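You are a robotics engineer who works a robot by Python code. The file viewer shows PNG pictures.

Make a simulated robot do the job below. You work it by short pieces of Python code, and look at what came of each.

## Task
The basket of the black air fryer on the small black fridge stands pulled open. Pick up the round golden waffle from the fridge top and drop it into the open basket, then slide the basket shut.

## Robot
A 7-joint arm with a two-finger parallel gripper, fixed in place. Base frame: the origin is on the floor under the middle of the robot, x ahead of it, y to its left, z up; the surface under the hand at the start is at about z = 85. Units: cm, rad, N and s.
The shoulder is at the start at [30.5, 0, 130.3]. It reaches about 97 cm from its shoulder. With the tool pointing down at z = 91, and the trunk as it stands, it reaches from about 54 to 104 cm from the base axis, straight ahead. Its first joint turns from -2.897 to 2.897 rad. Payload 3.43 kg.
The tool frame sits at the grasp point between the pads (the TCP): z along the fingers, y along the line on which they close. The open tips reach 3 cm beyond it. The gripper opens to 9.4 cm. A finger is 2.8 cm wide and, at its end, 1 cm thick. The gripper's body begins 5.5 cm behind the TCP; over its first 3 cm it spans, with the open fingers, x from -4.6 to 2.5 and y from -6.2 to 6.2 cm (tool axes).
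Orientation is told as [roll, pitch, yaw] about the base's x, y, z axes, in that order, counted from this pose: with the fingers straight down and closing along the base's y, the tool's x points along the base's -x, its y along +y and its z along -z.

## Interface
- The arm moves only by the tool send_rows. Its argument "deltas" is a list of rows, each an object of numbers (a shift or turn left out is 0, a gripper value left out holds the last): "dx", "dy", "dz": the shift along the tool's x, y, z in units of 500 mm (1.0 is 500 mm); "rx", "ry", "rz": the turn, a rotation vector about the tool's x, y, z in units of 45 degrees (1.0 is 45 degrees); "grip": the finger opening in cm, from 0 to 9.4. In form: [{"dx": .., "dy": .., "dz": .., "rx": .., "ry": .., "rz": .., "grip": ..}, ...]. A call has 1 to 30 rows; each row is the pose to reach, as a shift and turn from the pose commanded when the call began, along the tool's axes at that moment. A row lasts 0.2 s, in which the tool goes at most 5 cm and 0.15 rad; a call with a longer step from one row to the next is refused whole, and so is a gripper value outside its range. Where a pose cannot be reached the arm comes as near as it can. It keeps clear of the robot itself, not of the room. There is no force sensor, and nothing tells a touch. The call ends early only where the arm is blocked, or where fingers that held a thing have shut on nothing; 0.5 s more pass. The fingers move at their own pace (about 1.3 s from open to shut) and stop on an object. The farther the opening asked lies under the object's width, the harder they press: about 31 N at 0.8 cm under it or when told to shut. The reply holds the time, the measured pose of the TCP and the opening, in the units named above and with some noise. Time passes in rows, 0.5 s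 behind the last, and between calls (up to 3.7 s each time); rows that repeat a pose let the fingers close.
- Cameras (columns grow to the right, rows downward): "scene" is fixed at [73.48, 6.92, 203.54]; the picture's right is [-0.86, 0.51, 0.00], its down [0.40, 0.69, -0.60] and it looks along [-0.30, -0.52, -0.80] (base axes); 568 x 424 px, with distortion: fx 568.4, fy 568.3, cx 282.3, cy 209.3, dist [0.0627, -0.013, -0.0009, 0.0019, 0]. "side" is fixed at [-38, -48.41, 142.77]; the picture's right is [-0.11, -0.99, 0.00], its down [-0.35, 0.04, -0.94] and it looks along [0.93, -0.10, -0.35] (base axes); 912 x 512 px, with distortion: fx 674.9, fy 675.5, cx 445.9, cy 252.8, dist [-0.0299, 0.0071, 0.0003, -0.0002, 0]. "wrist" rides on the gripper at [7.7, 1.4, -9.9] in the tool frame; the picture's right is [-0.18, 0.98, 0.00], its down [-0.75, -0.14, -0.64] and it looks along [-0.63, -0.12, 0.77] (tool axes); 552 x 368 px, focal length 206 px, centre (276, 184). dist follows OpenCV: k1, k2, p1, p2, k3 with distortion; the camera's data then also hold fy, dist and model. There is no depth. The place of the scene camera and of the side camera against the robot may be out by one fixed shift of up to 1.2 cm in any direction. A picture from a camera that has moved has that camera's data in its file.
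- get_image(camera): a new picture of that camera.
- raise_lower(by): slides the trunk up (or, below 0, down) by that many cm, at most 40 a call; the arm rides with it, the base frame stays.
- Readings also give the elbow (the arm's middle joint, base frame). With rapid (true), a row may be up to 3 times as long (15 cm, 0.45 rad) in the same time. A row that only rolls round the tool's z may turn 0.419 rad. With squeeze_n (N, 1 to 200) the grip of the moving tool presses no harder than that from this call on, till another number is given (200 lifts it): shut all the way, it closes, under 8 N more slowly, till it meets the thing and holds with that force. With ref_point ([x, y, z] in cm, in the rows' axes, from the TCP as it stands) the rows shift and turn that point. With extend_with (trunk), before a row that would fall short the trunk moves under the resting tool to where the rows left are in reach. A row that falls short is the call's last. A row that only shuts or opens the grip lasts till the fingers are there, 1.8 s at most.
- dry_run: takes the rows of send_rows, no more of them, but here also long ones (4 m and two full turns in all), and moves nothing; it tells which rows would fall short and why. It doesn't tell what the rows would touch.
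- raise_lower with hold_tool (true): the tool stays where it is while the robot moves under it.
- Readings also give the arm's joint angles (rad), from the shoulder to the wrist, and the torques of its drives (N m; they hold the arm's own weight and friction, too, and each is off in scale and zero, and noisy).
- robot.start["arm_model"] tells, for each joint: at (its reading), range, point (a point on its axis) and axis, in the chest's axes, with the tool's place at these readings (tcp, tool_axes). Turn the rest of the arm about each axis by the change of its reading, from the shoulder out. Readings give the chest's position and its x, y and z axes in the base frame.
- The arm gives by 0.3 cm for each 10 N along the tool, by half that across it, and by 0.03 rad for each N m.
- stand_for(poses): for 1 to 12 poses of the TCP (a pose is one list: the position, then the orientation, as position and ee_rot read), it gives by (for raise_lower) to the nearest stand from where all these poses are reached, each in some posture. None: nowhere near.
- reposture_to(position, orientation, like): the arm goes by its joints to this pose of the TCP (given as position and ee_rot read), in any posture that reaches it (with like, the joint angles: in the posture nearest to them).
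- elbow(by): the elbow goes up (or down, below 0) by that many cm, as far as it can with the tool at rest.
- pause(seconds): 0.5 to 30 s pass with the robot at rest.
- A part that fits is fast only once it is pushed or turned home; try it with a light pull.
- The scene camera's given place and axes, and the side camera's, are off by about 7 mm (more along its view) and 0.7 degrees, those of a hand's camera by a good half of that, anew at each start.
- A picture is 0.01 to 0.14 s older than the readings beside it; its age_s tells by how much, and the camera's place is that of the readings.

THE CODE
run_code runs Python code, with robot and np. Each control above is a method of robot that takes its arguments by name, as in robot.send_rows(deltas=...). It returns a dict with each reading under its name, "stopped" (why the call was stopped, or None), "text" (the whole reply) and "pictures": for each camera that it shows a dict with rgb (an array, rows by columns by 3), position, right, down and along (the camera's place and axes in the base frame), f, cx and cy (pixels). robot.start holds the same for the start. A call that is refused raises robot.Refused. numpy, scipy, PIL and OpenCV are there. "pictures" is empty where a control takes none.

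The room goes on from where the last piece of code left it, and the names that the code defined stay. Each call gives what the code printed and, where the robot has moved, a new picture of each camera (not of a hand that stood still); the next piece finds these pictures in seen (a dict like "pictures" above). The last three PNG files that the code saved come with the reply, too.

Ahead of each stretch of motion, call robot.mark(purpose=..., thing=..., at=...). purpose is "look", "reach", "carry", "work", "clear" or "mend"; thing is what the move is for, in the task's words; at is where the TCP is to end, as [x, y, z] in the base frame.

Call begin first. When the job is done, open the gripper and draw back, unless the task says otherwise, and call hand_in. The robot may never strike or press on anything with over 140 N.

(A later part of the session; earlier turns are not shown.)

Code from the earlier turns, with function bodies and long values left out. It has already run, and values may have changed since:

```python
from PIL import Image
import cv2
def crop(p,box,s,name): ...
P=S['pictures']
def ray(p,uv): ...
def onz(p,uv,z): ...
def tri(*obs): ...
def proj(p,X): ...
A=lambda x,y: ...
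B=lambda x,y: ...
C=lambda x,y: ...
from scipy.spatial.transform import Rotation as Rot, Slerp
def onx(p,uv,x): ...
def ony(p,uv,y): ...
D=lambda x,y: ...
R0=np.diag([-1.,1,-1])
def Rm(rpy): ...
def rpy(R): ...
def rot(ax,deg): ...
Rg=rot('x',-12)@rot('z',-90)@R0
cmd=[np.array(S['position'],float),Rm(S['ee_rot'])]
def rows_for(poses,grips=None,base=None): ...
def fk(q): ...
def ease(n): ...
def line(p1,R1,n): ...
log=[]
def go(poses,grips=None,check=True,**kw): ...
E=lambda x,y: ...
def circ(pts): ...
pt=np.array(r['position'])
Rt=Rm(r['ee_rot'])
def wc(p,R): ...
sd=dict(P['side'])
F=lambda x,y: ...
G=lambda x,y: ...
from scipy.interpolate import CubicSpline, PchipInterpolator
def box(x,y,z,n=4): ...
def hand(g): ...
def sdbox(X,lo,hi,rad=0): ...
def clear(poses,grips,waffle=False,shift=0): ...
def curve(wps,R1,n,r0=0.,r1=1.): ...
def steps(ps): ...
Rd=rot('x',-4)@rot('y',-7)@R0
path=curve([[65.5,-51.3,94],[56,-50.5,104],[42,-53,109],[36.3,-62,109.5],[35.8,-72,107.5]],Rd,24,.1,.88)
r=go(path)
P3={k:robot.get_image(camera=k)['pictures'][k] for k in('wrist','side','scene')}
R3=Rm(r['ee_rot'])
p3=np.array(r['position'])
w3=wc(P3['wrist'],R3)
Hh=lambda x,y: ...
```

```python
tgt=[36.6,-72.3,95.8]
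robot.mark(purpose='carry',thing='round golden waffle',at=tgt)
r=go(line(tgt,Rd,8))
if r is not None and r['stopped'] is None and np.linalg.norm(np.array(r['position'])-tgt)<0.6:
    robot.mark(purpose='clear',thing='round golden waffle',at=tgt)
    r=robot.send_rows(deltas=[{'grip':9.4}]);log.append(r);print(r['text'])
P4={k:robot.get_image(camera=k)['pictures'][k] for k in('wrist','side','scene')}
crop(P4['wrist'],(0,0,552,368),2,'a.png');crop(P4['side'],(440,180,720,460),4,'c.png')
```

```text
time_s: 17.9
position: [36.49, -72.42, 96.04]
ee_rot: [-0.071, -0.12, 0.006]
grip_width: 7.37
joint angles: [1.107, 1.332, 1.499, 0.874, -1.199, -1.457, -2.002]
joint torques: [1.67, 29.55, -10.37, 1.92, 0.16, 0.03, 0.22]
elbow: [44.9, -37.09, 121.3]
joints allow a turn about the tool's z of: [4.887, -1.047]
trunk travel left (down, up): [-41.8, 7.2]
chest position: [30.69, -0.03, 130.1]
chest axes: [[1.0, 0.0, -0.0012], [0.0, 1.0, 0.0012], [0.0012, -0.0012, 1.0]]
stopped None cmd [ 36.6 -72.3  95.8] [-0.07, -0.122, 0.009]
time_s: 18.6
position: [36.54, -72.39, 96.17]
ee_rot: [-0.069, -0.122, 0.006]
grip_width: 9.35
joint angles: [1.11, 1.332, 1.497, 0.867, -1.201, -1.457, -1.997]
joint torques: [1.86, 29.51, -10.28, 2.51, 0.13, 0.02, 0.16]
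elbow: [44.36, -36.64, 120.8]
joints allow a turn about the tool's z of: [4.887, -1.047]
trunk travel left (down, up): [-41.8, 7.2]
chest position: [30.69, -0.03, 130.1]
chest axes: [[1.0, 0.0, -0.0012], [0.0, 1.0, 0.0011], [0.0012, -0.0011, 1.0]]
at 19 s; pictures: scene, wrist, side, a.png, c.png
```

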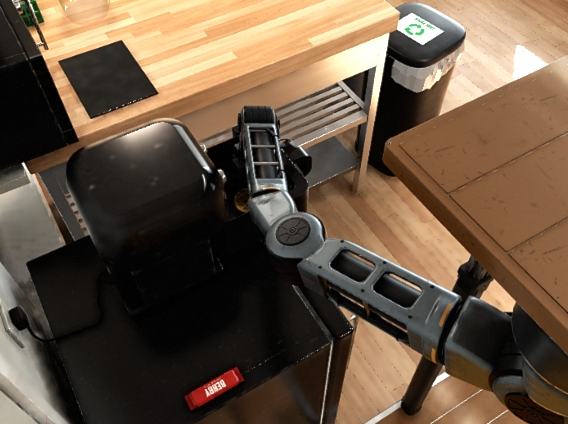

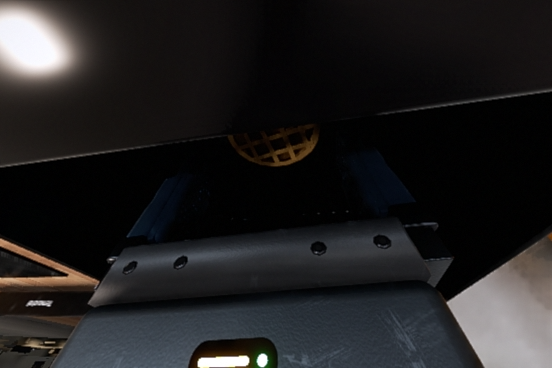

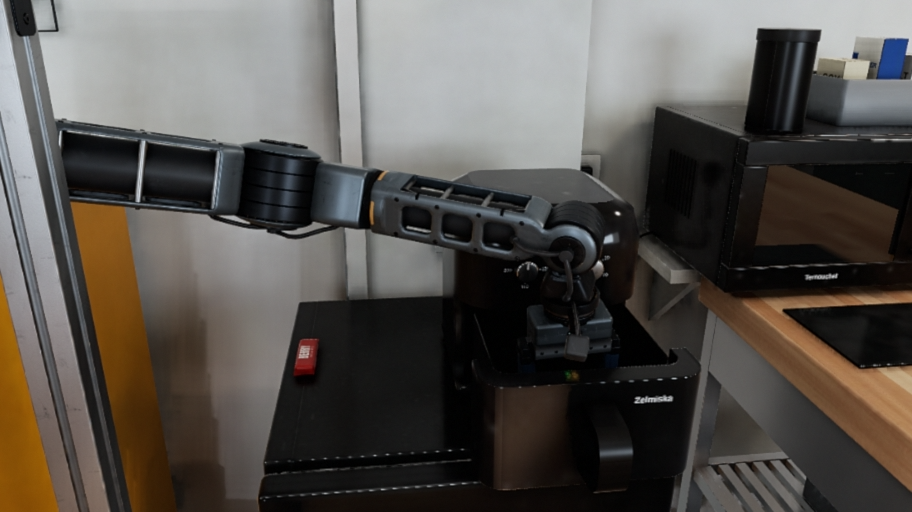

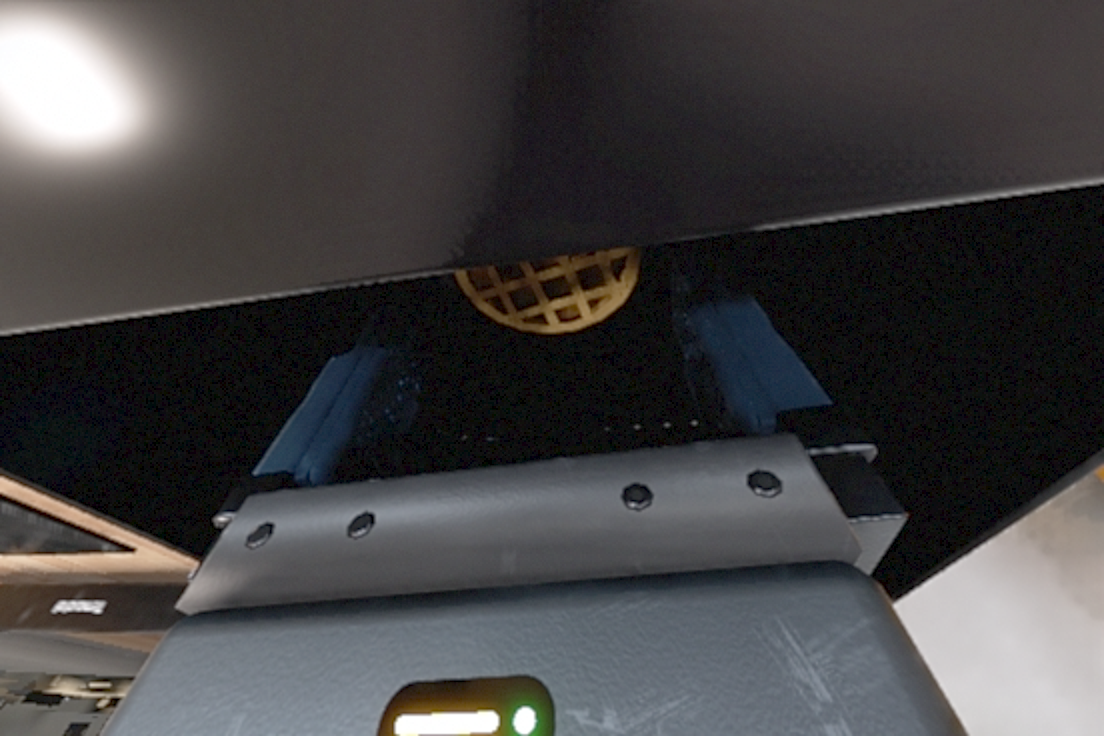

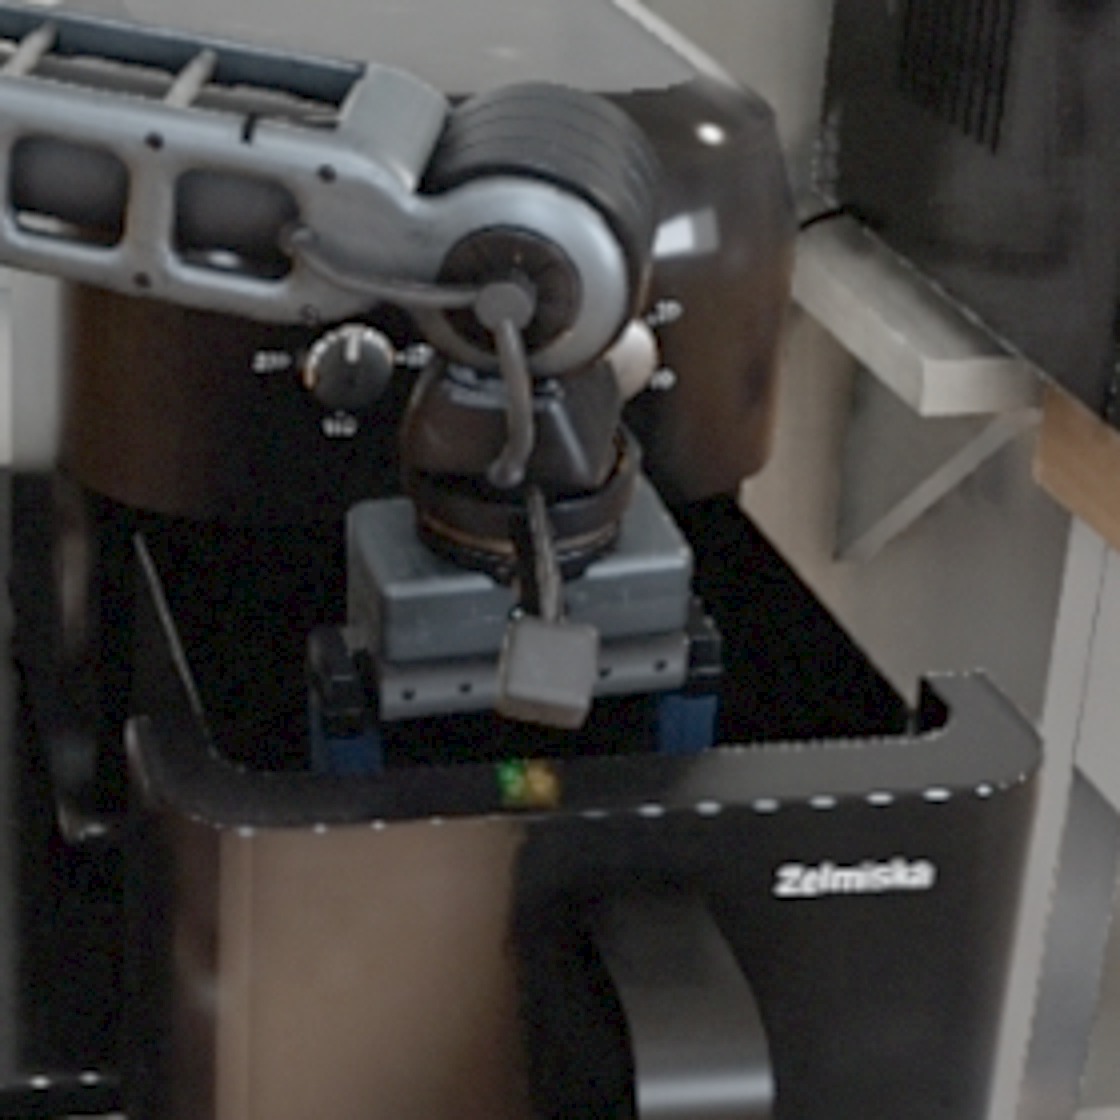

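```python
sc=P['scene']
foot=onz(sc,(411,406),0);print('foot',foot)
for z in(70,75,80,85,90,95,100,105):
    print(z,'leg top',onz(sc,(476,270),z),'corner',onz(sc,(387,143),z),'edge',onz(sc,(567,58),z),onz(sc,(567,325),z))
w4=wc(P4['wrist'],Rm(r['ee_rot']))
for z in(101,101.5,102,102.5):
    print(z,onz(*Hh(540,70),z),onz(w4,(0,167),z),onz(w4,(551,92),z))
for z in(88,89,90):
    print(z,circ([onz(w4,(x/2,y/2),z) for x,y in[(456,275),(470,302),(505,326),(555,334),(600,321),(630,295),(640,258)]]))
crop(sc,(284,0,568,424),3,'a.png')
```

```text
foot [  0.62 -27.69   0.  ]
70 leg top [-12.26 -35.87  70.  ] corner [-20.09 -86.11  70.  ] edge [-100.12  -87.12   70.  ] [-20.72 -12.48  70.  ]
75 leg top [ -9.05 -34.27  75.  ] corner [-16.58 -82.63  75.  ] edge [-93.62 -83.6   75.  ] [-17.2  -11.76  75.  ]
80 leg top [ -5.84 -32.67  80.  ] corner [-13.08 -79.14  80.  ] edge [-87.12 -80.08  80.  ] [-13.67 -11.03  80.  ]
85 leg top [ -2.63 -31.07  85.  ] corner [ -9.58 -75.66  85.  ] edge [-80.62 -76.56  85.  ] [-10.14 -10.31  85.  ]
90 leg top [  0.58 -29.46  90.  ] corner [ -6.07 -72.18  90.  ] edge [-74.12 -73.03  90.  ] [-6.61 -9.58 90.  ]
95 leg top [  3.79 -27.86  95.  ] corner [ -2.57 -68.69  95.  ] edge [-67.62 -69.51  95.  ] [-3.09 -8.85 95.  ]
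100 leg top [  7.   -26.26 100.  ] corner [  0.93 -65.21 100.  ] edge [-61.12 -65.99 100.  ] [  0.44  -8.13 100.  ]
105 leg top [ 10.21 -24.66 105.  ] corner [  4.44 -61.73 105.  ] edge [-54.62 -62.47 105.  ] [  3.97  -7.4  105.  ]
101 [ 29.72 -71.   101.  ] [ 29.9  -77.79 101.  ] [ 29.95 -65.84 101.  ]
101.5 [ 29.63 -70.94 101.5 ] [ 29.59 -76.7  101.5 ] [ 29.64 -66.4  101.5 ]
102 [ 29.54 -70.89 102.  ] [ 29.29 -75.61 102.  ] [ 29.32 -66.96 102.  ]
102.5 [ 29.44 -70.83 102.5 ] [ 28.98 -74.52 102.5 ] [ 29.01 -67.52 102.5 ]
88 (array([ 38.32, -73.  ,   4.44]), np.float64(0.051848498693847556))
89 (array([ 37.68, -72.81,   4.17]), np.float64(0.04872950554939774))
90 (array([ 37.04, -72.62,   3.9 ]), np.float64(0.045610512404948574))
at 19 s; pictures: a.png
```

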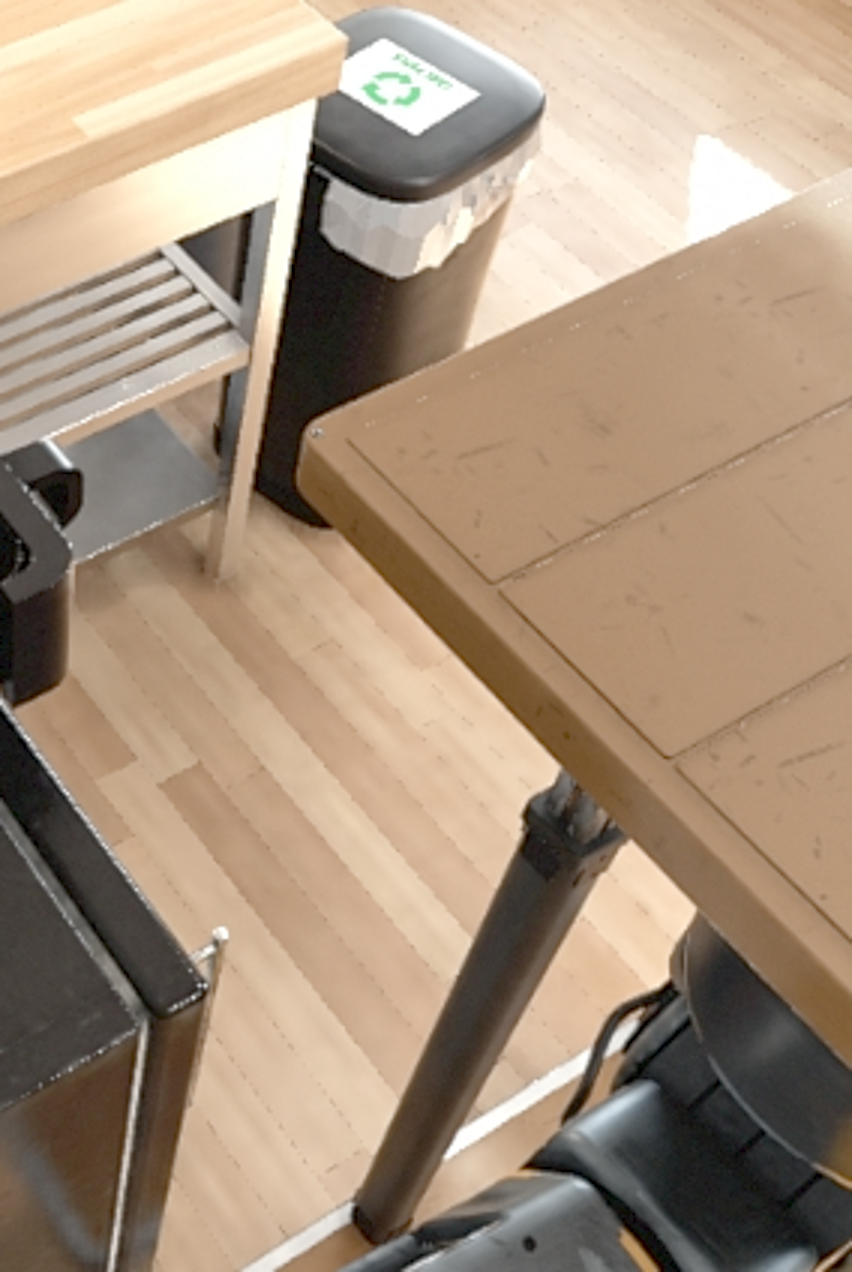

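```python
Rp=rot('x',-14)@rot('y',-15)@R0
tgt=[15.0,-72.5,97.3]
path=curve([[36.1,-72.3,104],[32,-72.3,108.2],[23,-72.4,108.2],[16,-72.5,103.5]],Rp,1,0,1) and curve([[36.1,-72.3,104],[32,-72.3,108.2],[23,-72.4,108.2],[16,-72.5,103.5],tgt],Rp,18,.2,.8)
grips=[None]*5+[0.0]*13
c=clear(path,[9.4]*len(path));print(steps(path),c)
if min(v[0] for k,v in c.items() if v[1]>1)>1.0:
    robot.mark(purpose='reach',thing='air fryer basket handle',at=tgt)
    r=go(path,grips)
    P5={k:robot.get_image(camera=k)['pictures'][k] for k in('wrist','side','scene')}
    crop(P5['wrist'],(100,30,450,280),4,'a.png');crop(P5['scene'],(190,65,390,265),5,'b.png');crop(P5['side'],(440,232,720,512),4,'c.png')
```

```text
(np.float64(3.1451772952388346), 0.027580292972729892) {'body': (4.2, 1), 'low': (10.5, 0), 'knobs': (2.8, 2), 'panel': (0.7, 0), 'ear': (3.5, 1), 'wallL': (2.5, 0), 'wallR': (5.2, 3), 'handle': (2.7, 12)}
time_s: 22.7
position: [14.93, -72.57, 97.46]
ee_rot: [-0.249, -0.251, 0.062]
grip_width: 3.78
joint angles: [1.45, 1.365, 1.567, 0.88, -1.052, -1.463, -2.414]
joint torques: [2.24, 28.8, -10.27, 2.09, 0.41, -0.06, 0.15]
elbow: [31.33, -39.35, 122.05]
joints allow a turn about the tool's z of: [5.411, -0.698]
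trunk travel left (down, up): [-41.8, 7.2]
chest position: [30.56, -0.11, 130.15]
chest axes: [[1.0, 0.0, -0.0009], [0.0, 1.0, 0.0012], [0.0009, -0.0012, 1.0]]
stopped None cmd [ 15.  -72.5  97.3] [-0.253, -0.254, 0.065]
at 23 s; pictures: scene, wrist, side, a.png, b.png, c.png
```

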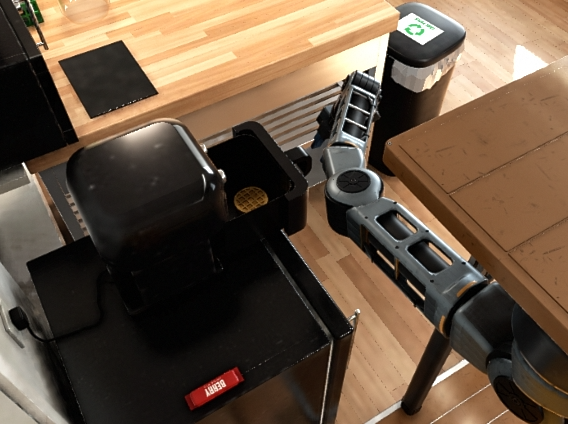

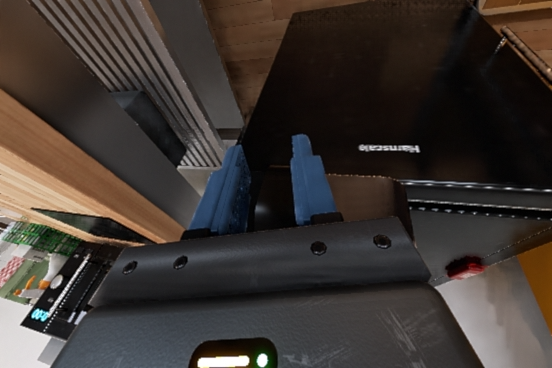

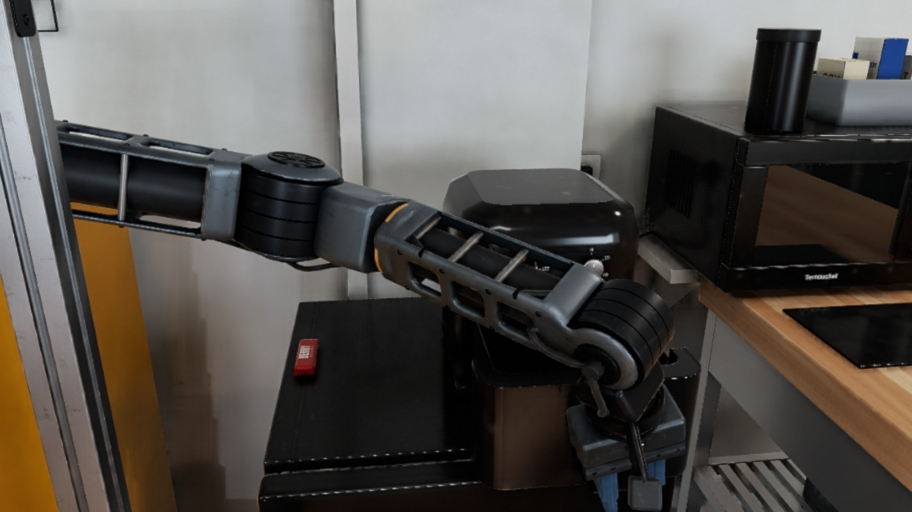

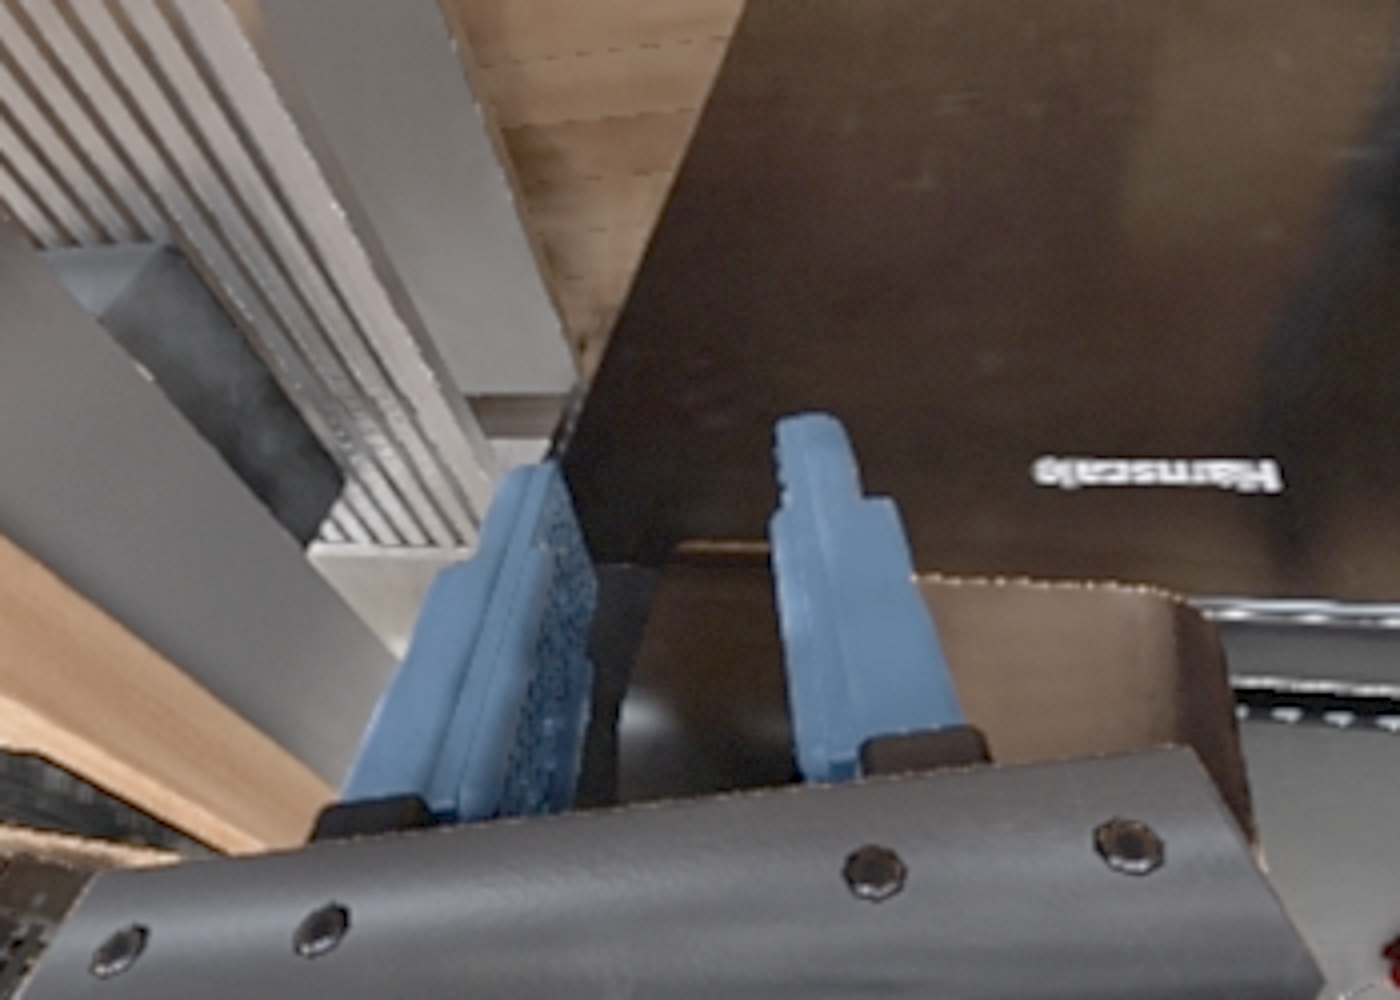

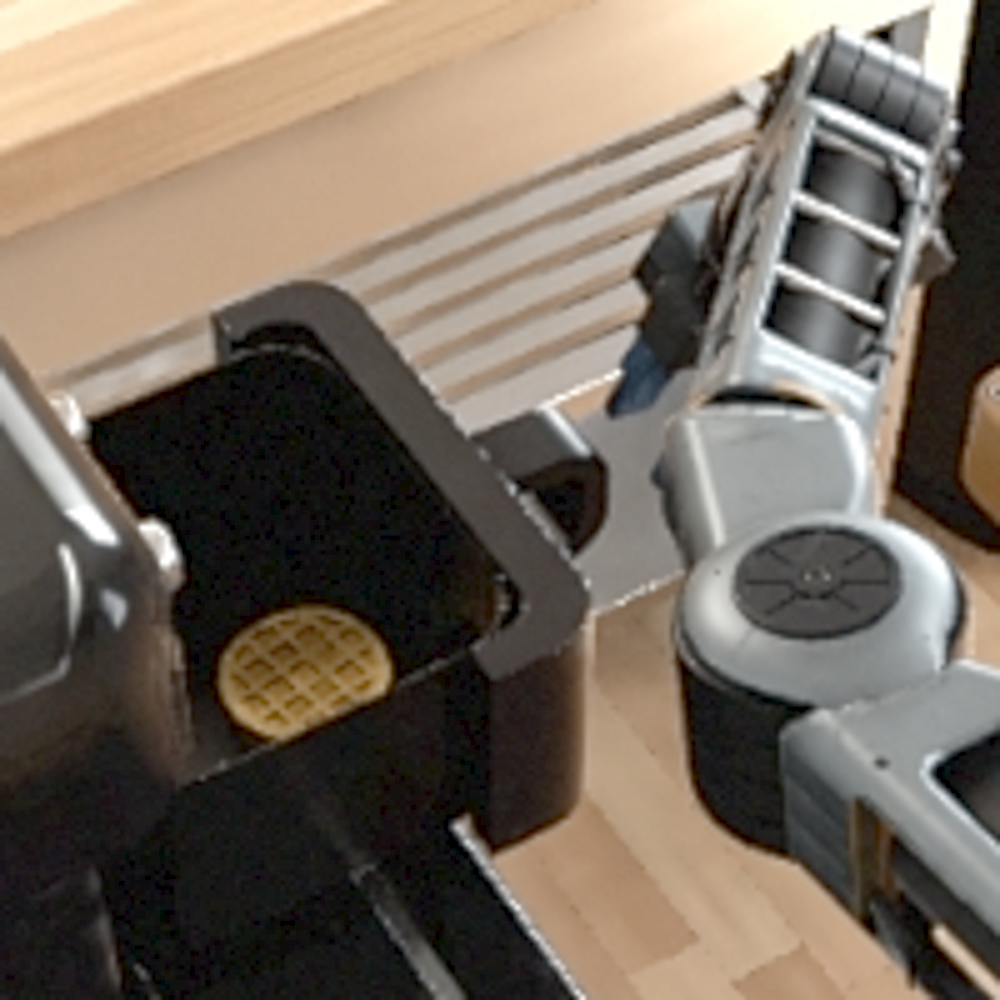

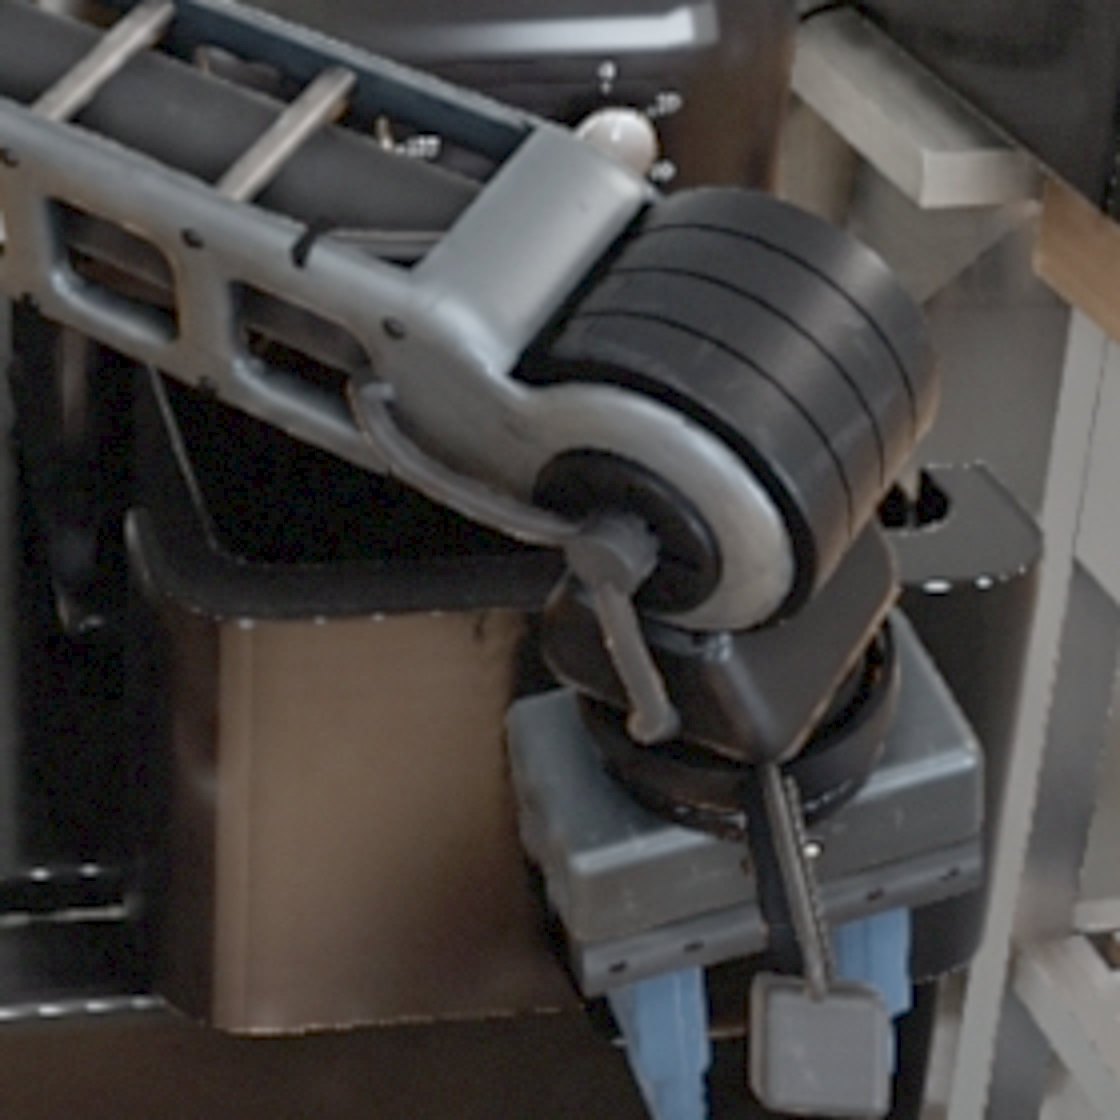

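```python
g=robot.get_image(camera='wrist');print(g['text'])
R5=Rm(r['ee_rot']);p5=np.array(r['position']);w5=wc(P5['wrist'],R5)
J=lambda x,y:(w5,(100+(x+.5)/4-.5,30+(y+.5)/4-.5))
print('handle bottom R',tri(J(672,548),G(745,1083)))
for x in(18.5,19.5,20.5):
    print(x,onx(*J(672,548),x),onx(*J(620,715),x),onx(*G(745,1083),x),onx(*G(615,1092),x),onx(*G(772,930),x),onx(*G(637,935),x))
for x in(25.5,26,26.5):
    print('panel bottom',x,onx(*J(1030,582),x),onx(*G(400,1070),x))
for loc in([-1.4,-1.9,3],[-1.4,-2.9,3]):
    X=p5+R5@np.array(loc);print(X,(proj(sc,X)[0]-[190,65]+.5)*5)
crop(g['pictures']['wrist'],(100,30,450,280),4,'a.png')
```

```text
taken
handle bottom R (array([ 13.05, -72.05,  97.6 ]), array([0.02, 0.02]))
18.5 [ 18.5  -74.23  93.29] [ 18.5  -74.36  97.4 ] [ 18.5  -74.56  92.76] [ 18.5  -70.91  92.82] [ 18.5  -74.78  97.76] [ 18.5  -71.07  97.93]
19.5 [ 19.5  -74.62  92.5 ] [ 19.5  -74.77  96.91] [ 19.5  -75.02  91.88] [ 19.5  -71.31  91.93] [ 19.5  -75.25  96.97] [ 19.5  -71.48  97.14]
20.5 [ 20.5  -75.02  91.7 ] [ 20.5  -75.17  96.42] [ 20.5  -75.49  90.99] [ 20.5  -71.71  91.05] [ 20.5  -75.72  96.17] [ 20.5  -71.88  96.34]
panel bottom 25.5 [ 25.5  -65.9   88.49] [ 25.5  -66.95  88.1 ]
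panel bottom 26 [ 26.   -65.82  88.11] [ 26.   -67.1   87.67]
panel bottom 26.5 [ 26.5  -65.75  87.73] [ 26.5  -67.24  87.24]
[ 17.05 -75.02  95.44] [604.75 450.63]
[ 17.05 -76.    95.68] [594.93 435.41]
at 24 s; pictures: a.png
```

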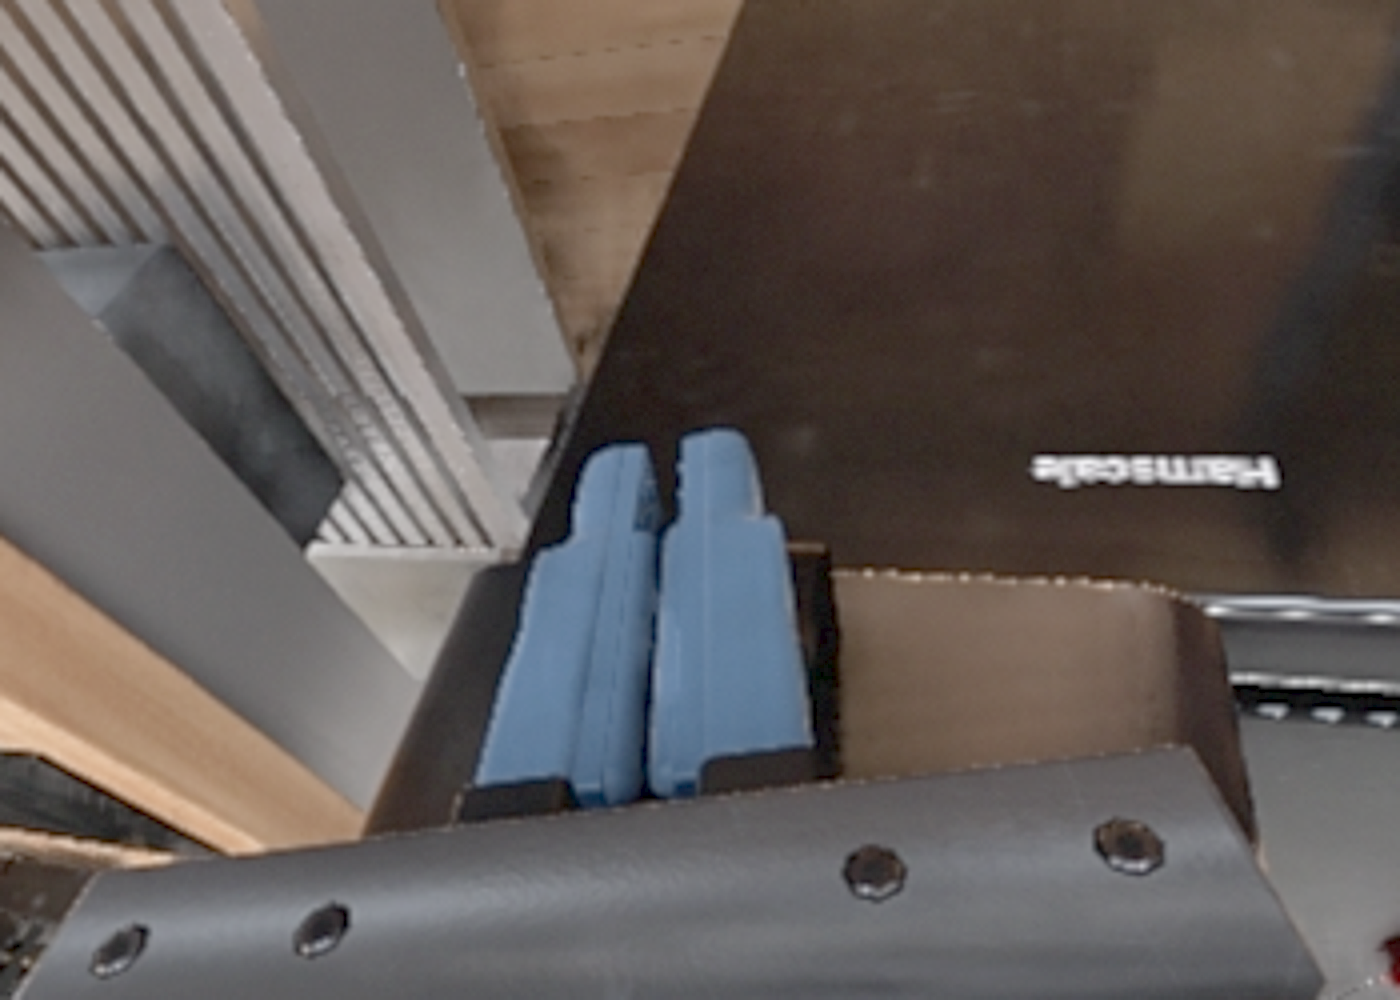

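```python
tgt=[35.0,-72.5,97.2]
path=line(tgt,Rp,18)
print(steps(path),clear([(np.array([36.8,-72.5,97.2]),Rp)],[0],shift=20))
robot.mark(purpose='work',thing='air fryer basket',at=tgt)
r=go(path)
P6={k:robot.get_image(camera=k)['pictures'][k] for k in('wrist','side','scene')}
crop(P6['wrist'],(150,60,500,310),4,'a.png');crop(P6['scene'],(55,105,295,325),5,'b.png');crop(P6['side'],(420,160,700,440),4,'c.png')
```

```text
(np.float64(1.659828703574033), 3.2003885454975194e-17) {'body': (5.1, 0), 'low': (11.5, 0), 'knobs': (3.8, 0), 'panel': (5.8, 0), 'ear': (7.5, 0), 'wallL': (10.5, 0), 'wallR': (13.8, 0), 'handle': (-0.3, 0)}
time_s: 28.1
position: [35.0, -72.56, 97.54]
ee_rot: [-0.251, -0.256, 0.064]
grip_width: 0.0
joint angles: [1.061, 1.363, 1.602, 1.094, -1.04, -1.412, -2.251]
joint torques: [1.12, 28.32, -11.69, 1.01, 0.58, -0.19, 0.2]
elbow: [46.4, -36.44, 122.04]
joints allow a turn about the tool's z of: [5.236, -1.396]
trunk travel left (down, up): [-41.8, 7.2]
chest position: [30.59, -0.16, 130.24]
chest axes: [[1.0, 0.0, -0.0012], [0.0, 1.0, 0.0011], [0.0012, -0.0011, 1.0]]
stopped None cmd [ 35.  -72.5  97.2] [-0.253, -0.254, 0.065]
at 28 s; pictures: scene, wrist, side, a.png, b.png, c.png
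```

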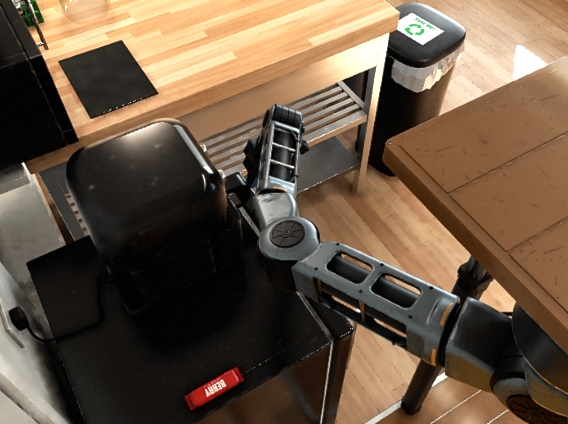

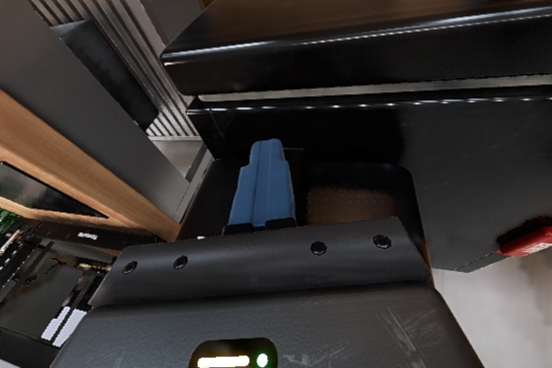

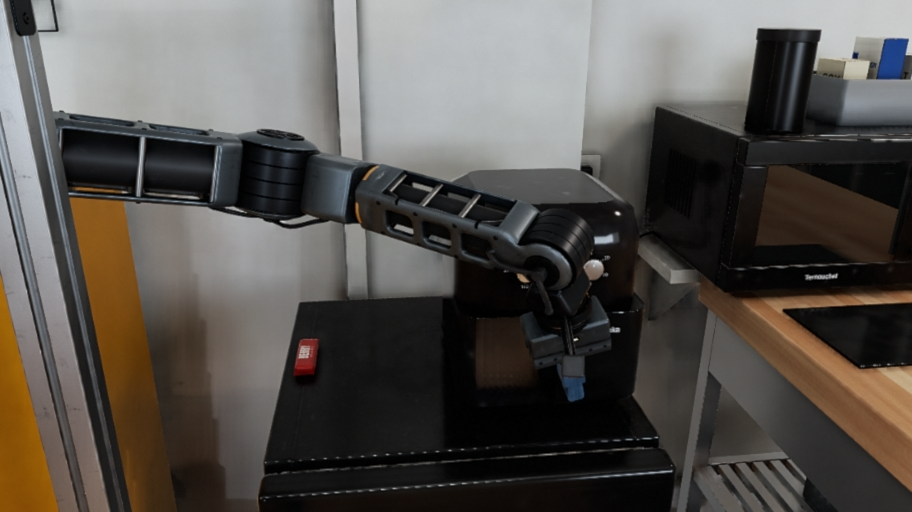

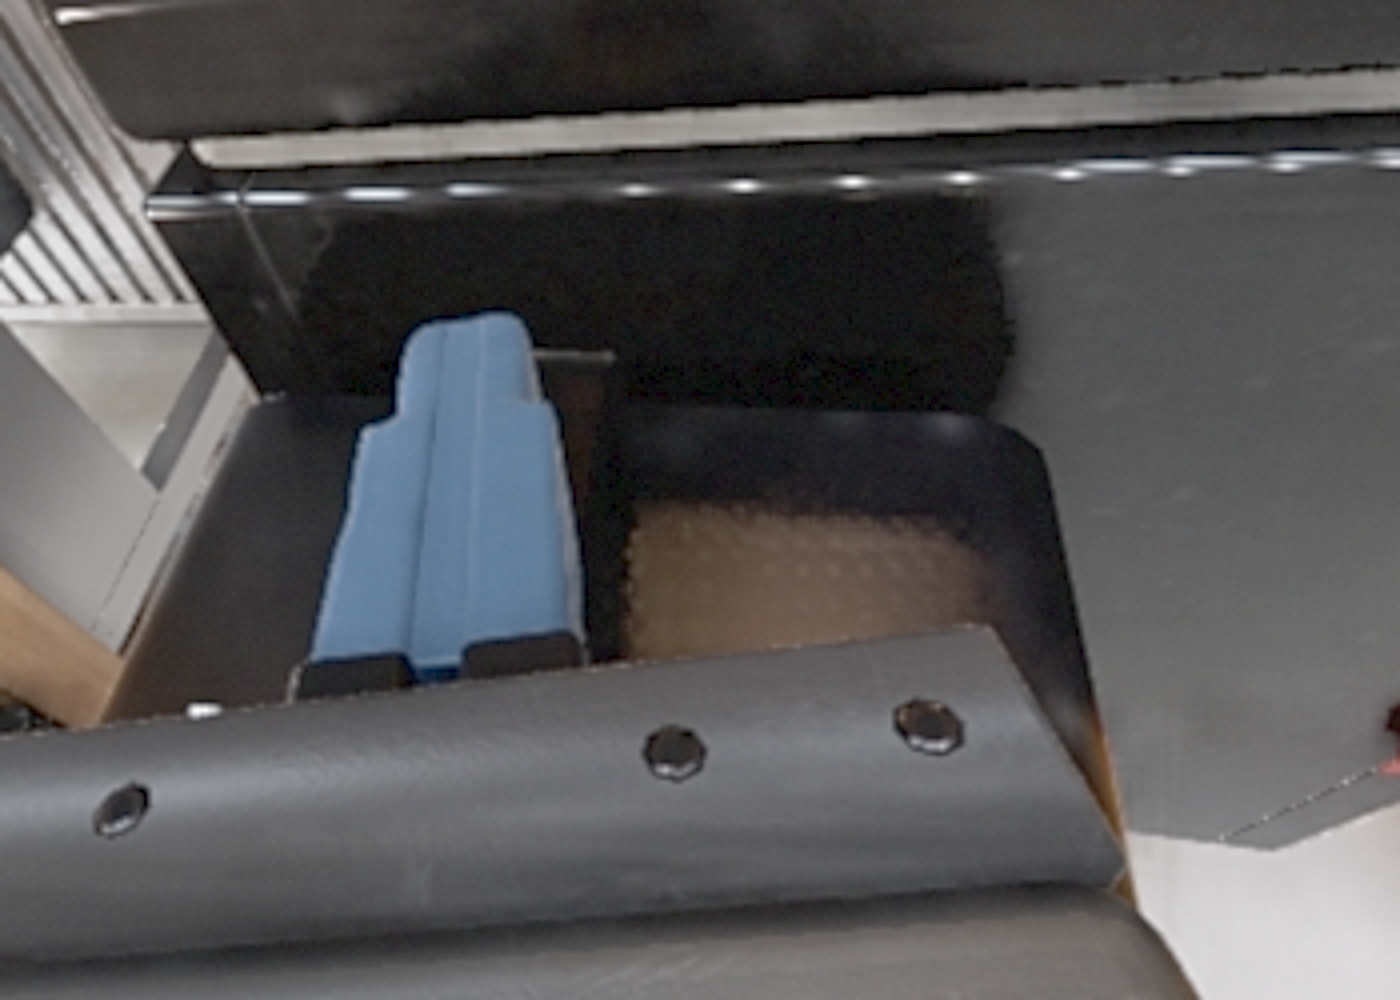

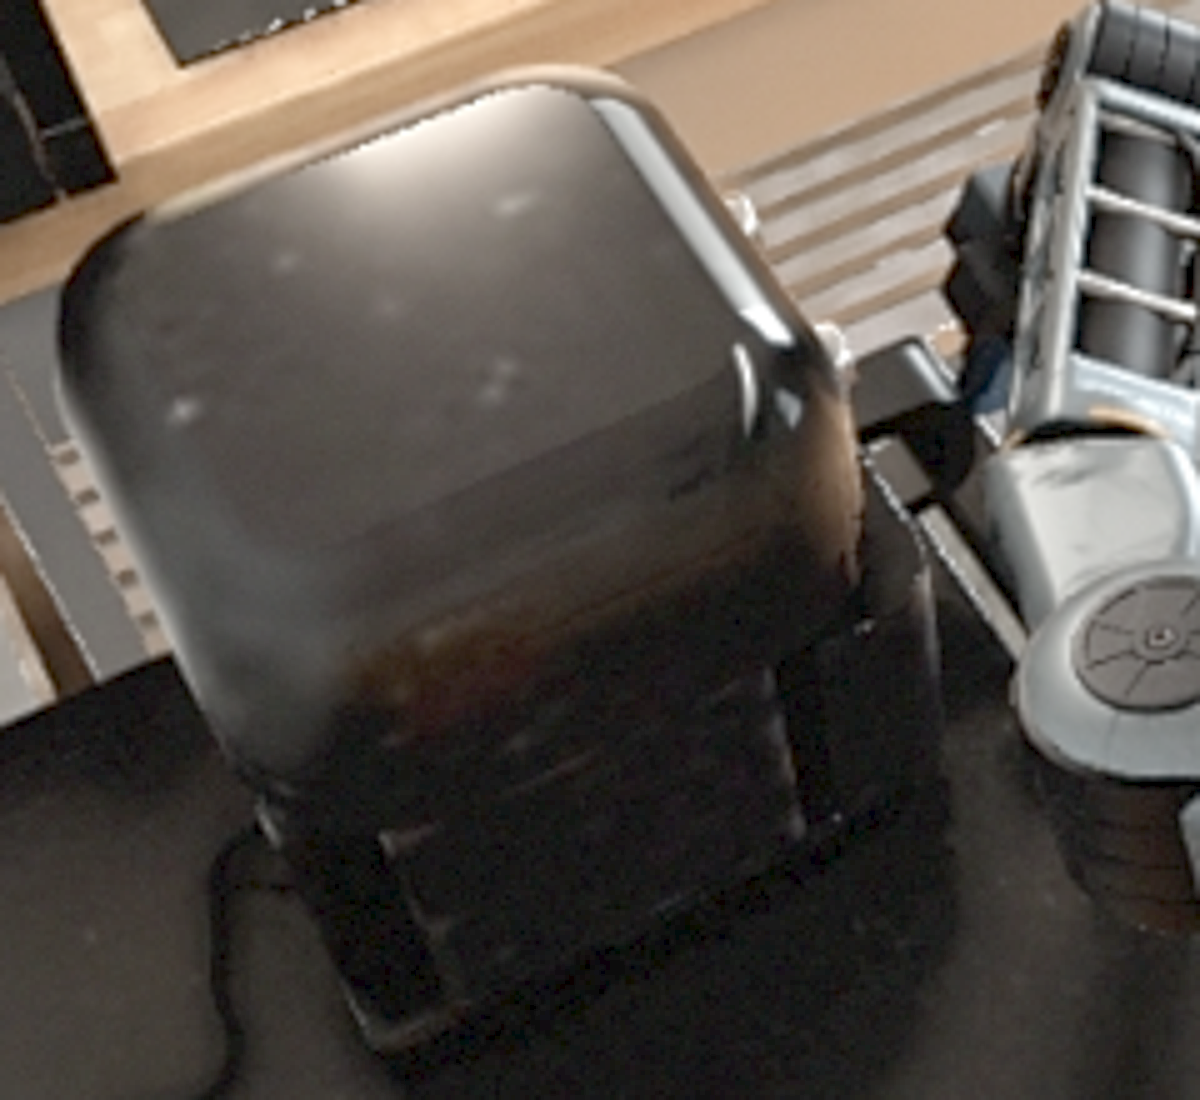

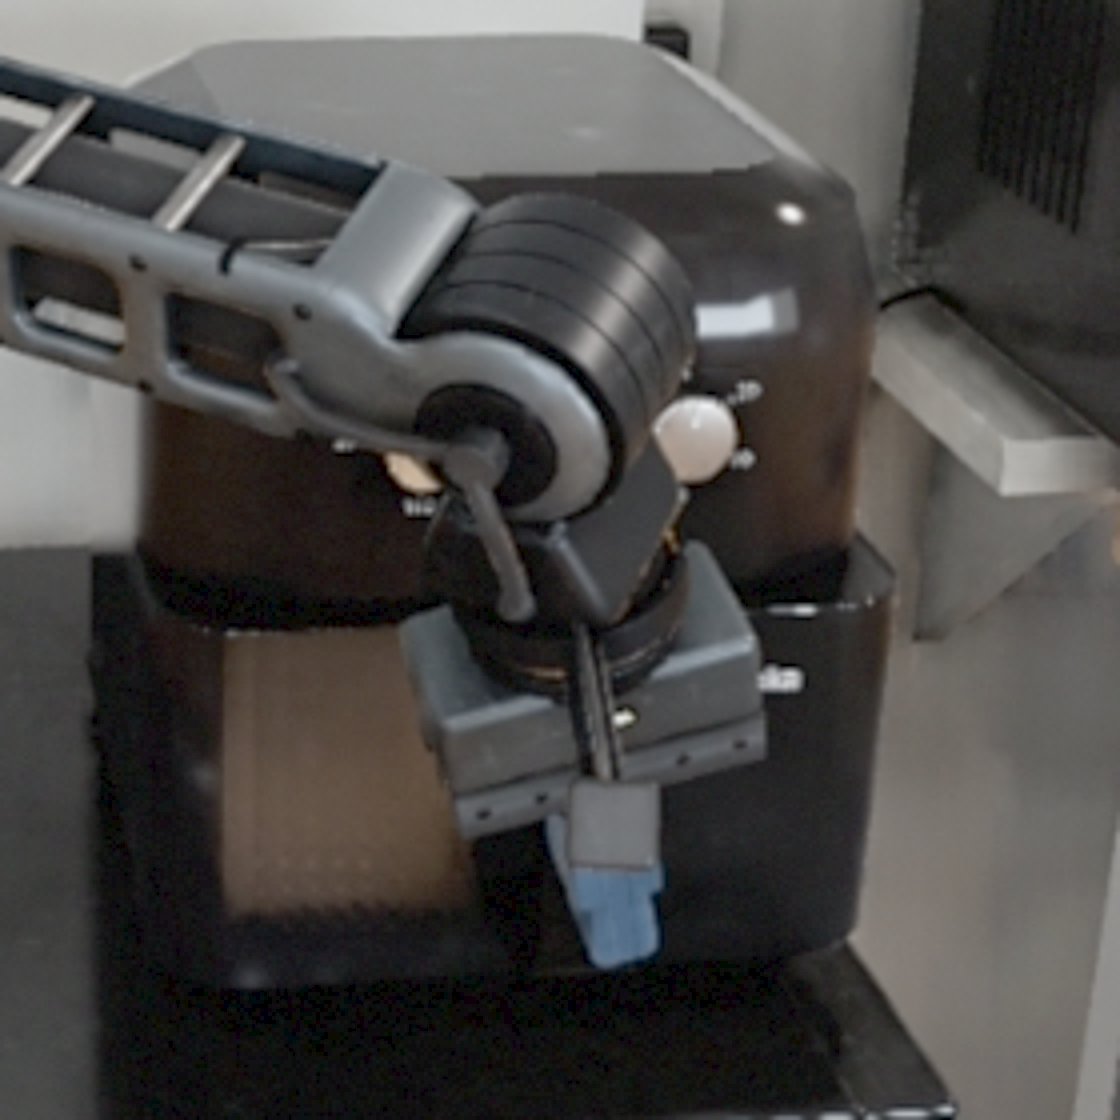

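```python
def avg(cam,n=12):
    L=[robot.get_image(camera=cam)['pictures'][cam] for _ in range(n)]
    q=dict(L[0]);q['rgb']=np.mean([l['rgb'].astype(float) for l in L],0);return q
def cropf(p,b,s,name,gain=4,gam=.6):
    a=cv2.resize(p['rgb'][b[1]:b[3],b[0]:b[2]].astype(np.float32),None,fx=s,fy=s,interpolation=cv2.INTER_CUBIC)
    Image.fromarray((np.clip(a*gain/255,0,1)**gam*255).astype(np.uint8)).save(name)
s6=avg('scene');d6=avg('side')
cropf(s6,(180,180,270,290),10,'a.png');cropf(d6,(435,275,655,425),6,'b.png')
K=lambda x,y:(sc,(55+(x+.5)/5-.5,105+(y+.5)/5-.5))
print(ony(*K(778,690),-60.8),ony(*K(820,680),-60.8))
print(onz(sd,(420+300/4,160+630/4-.4),101.6),onz(*G(230,360),101.8))
```

```text
[ 52.07 -60.8   99.77] [ 50.1  -60.8   99.06]
[ 44.2  -64.57 101.6 ] [ 46.08 -65.21 101.8 ]
at 28 s; pictures: a.png, b.png
```

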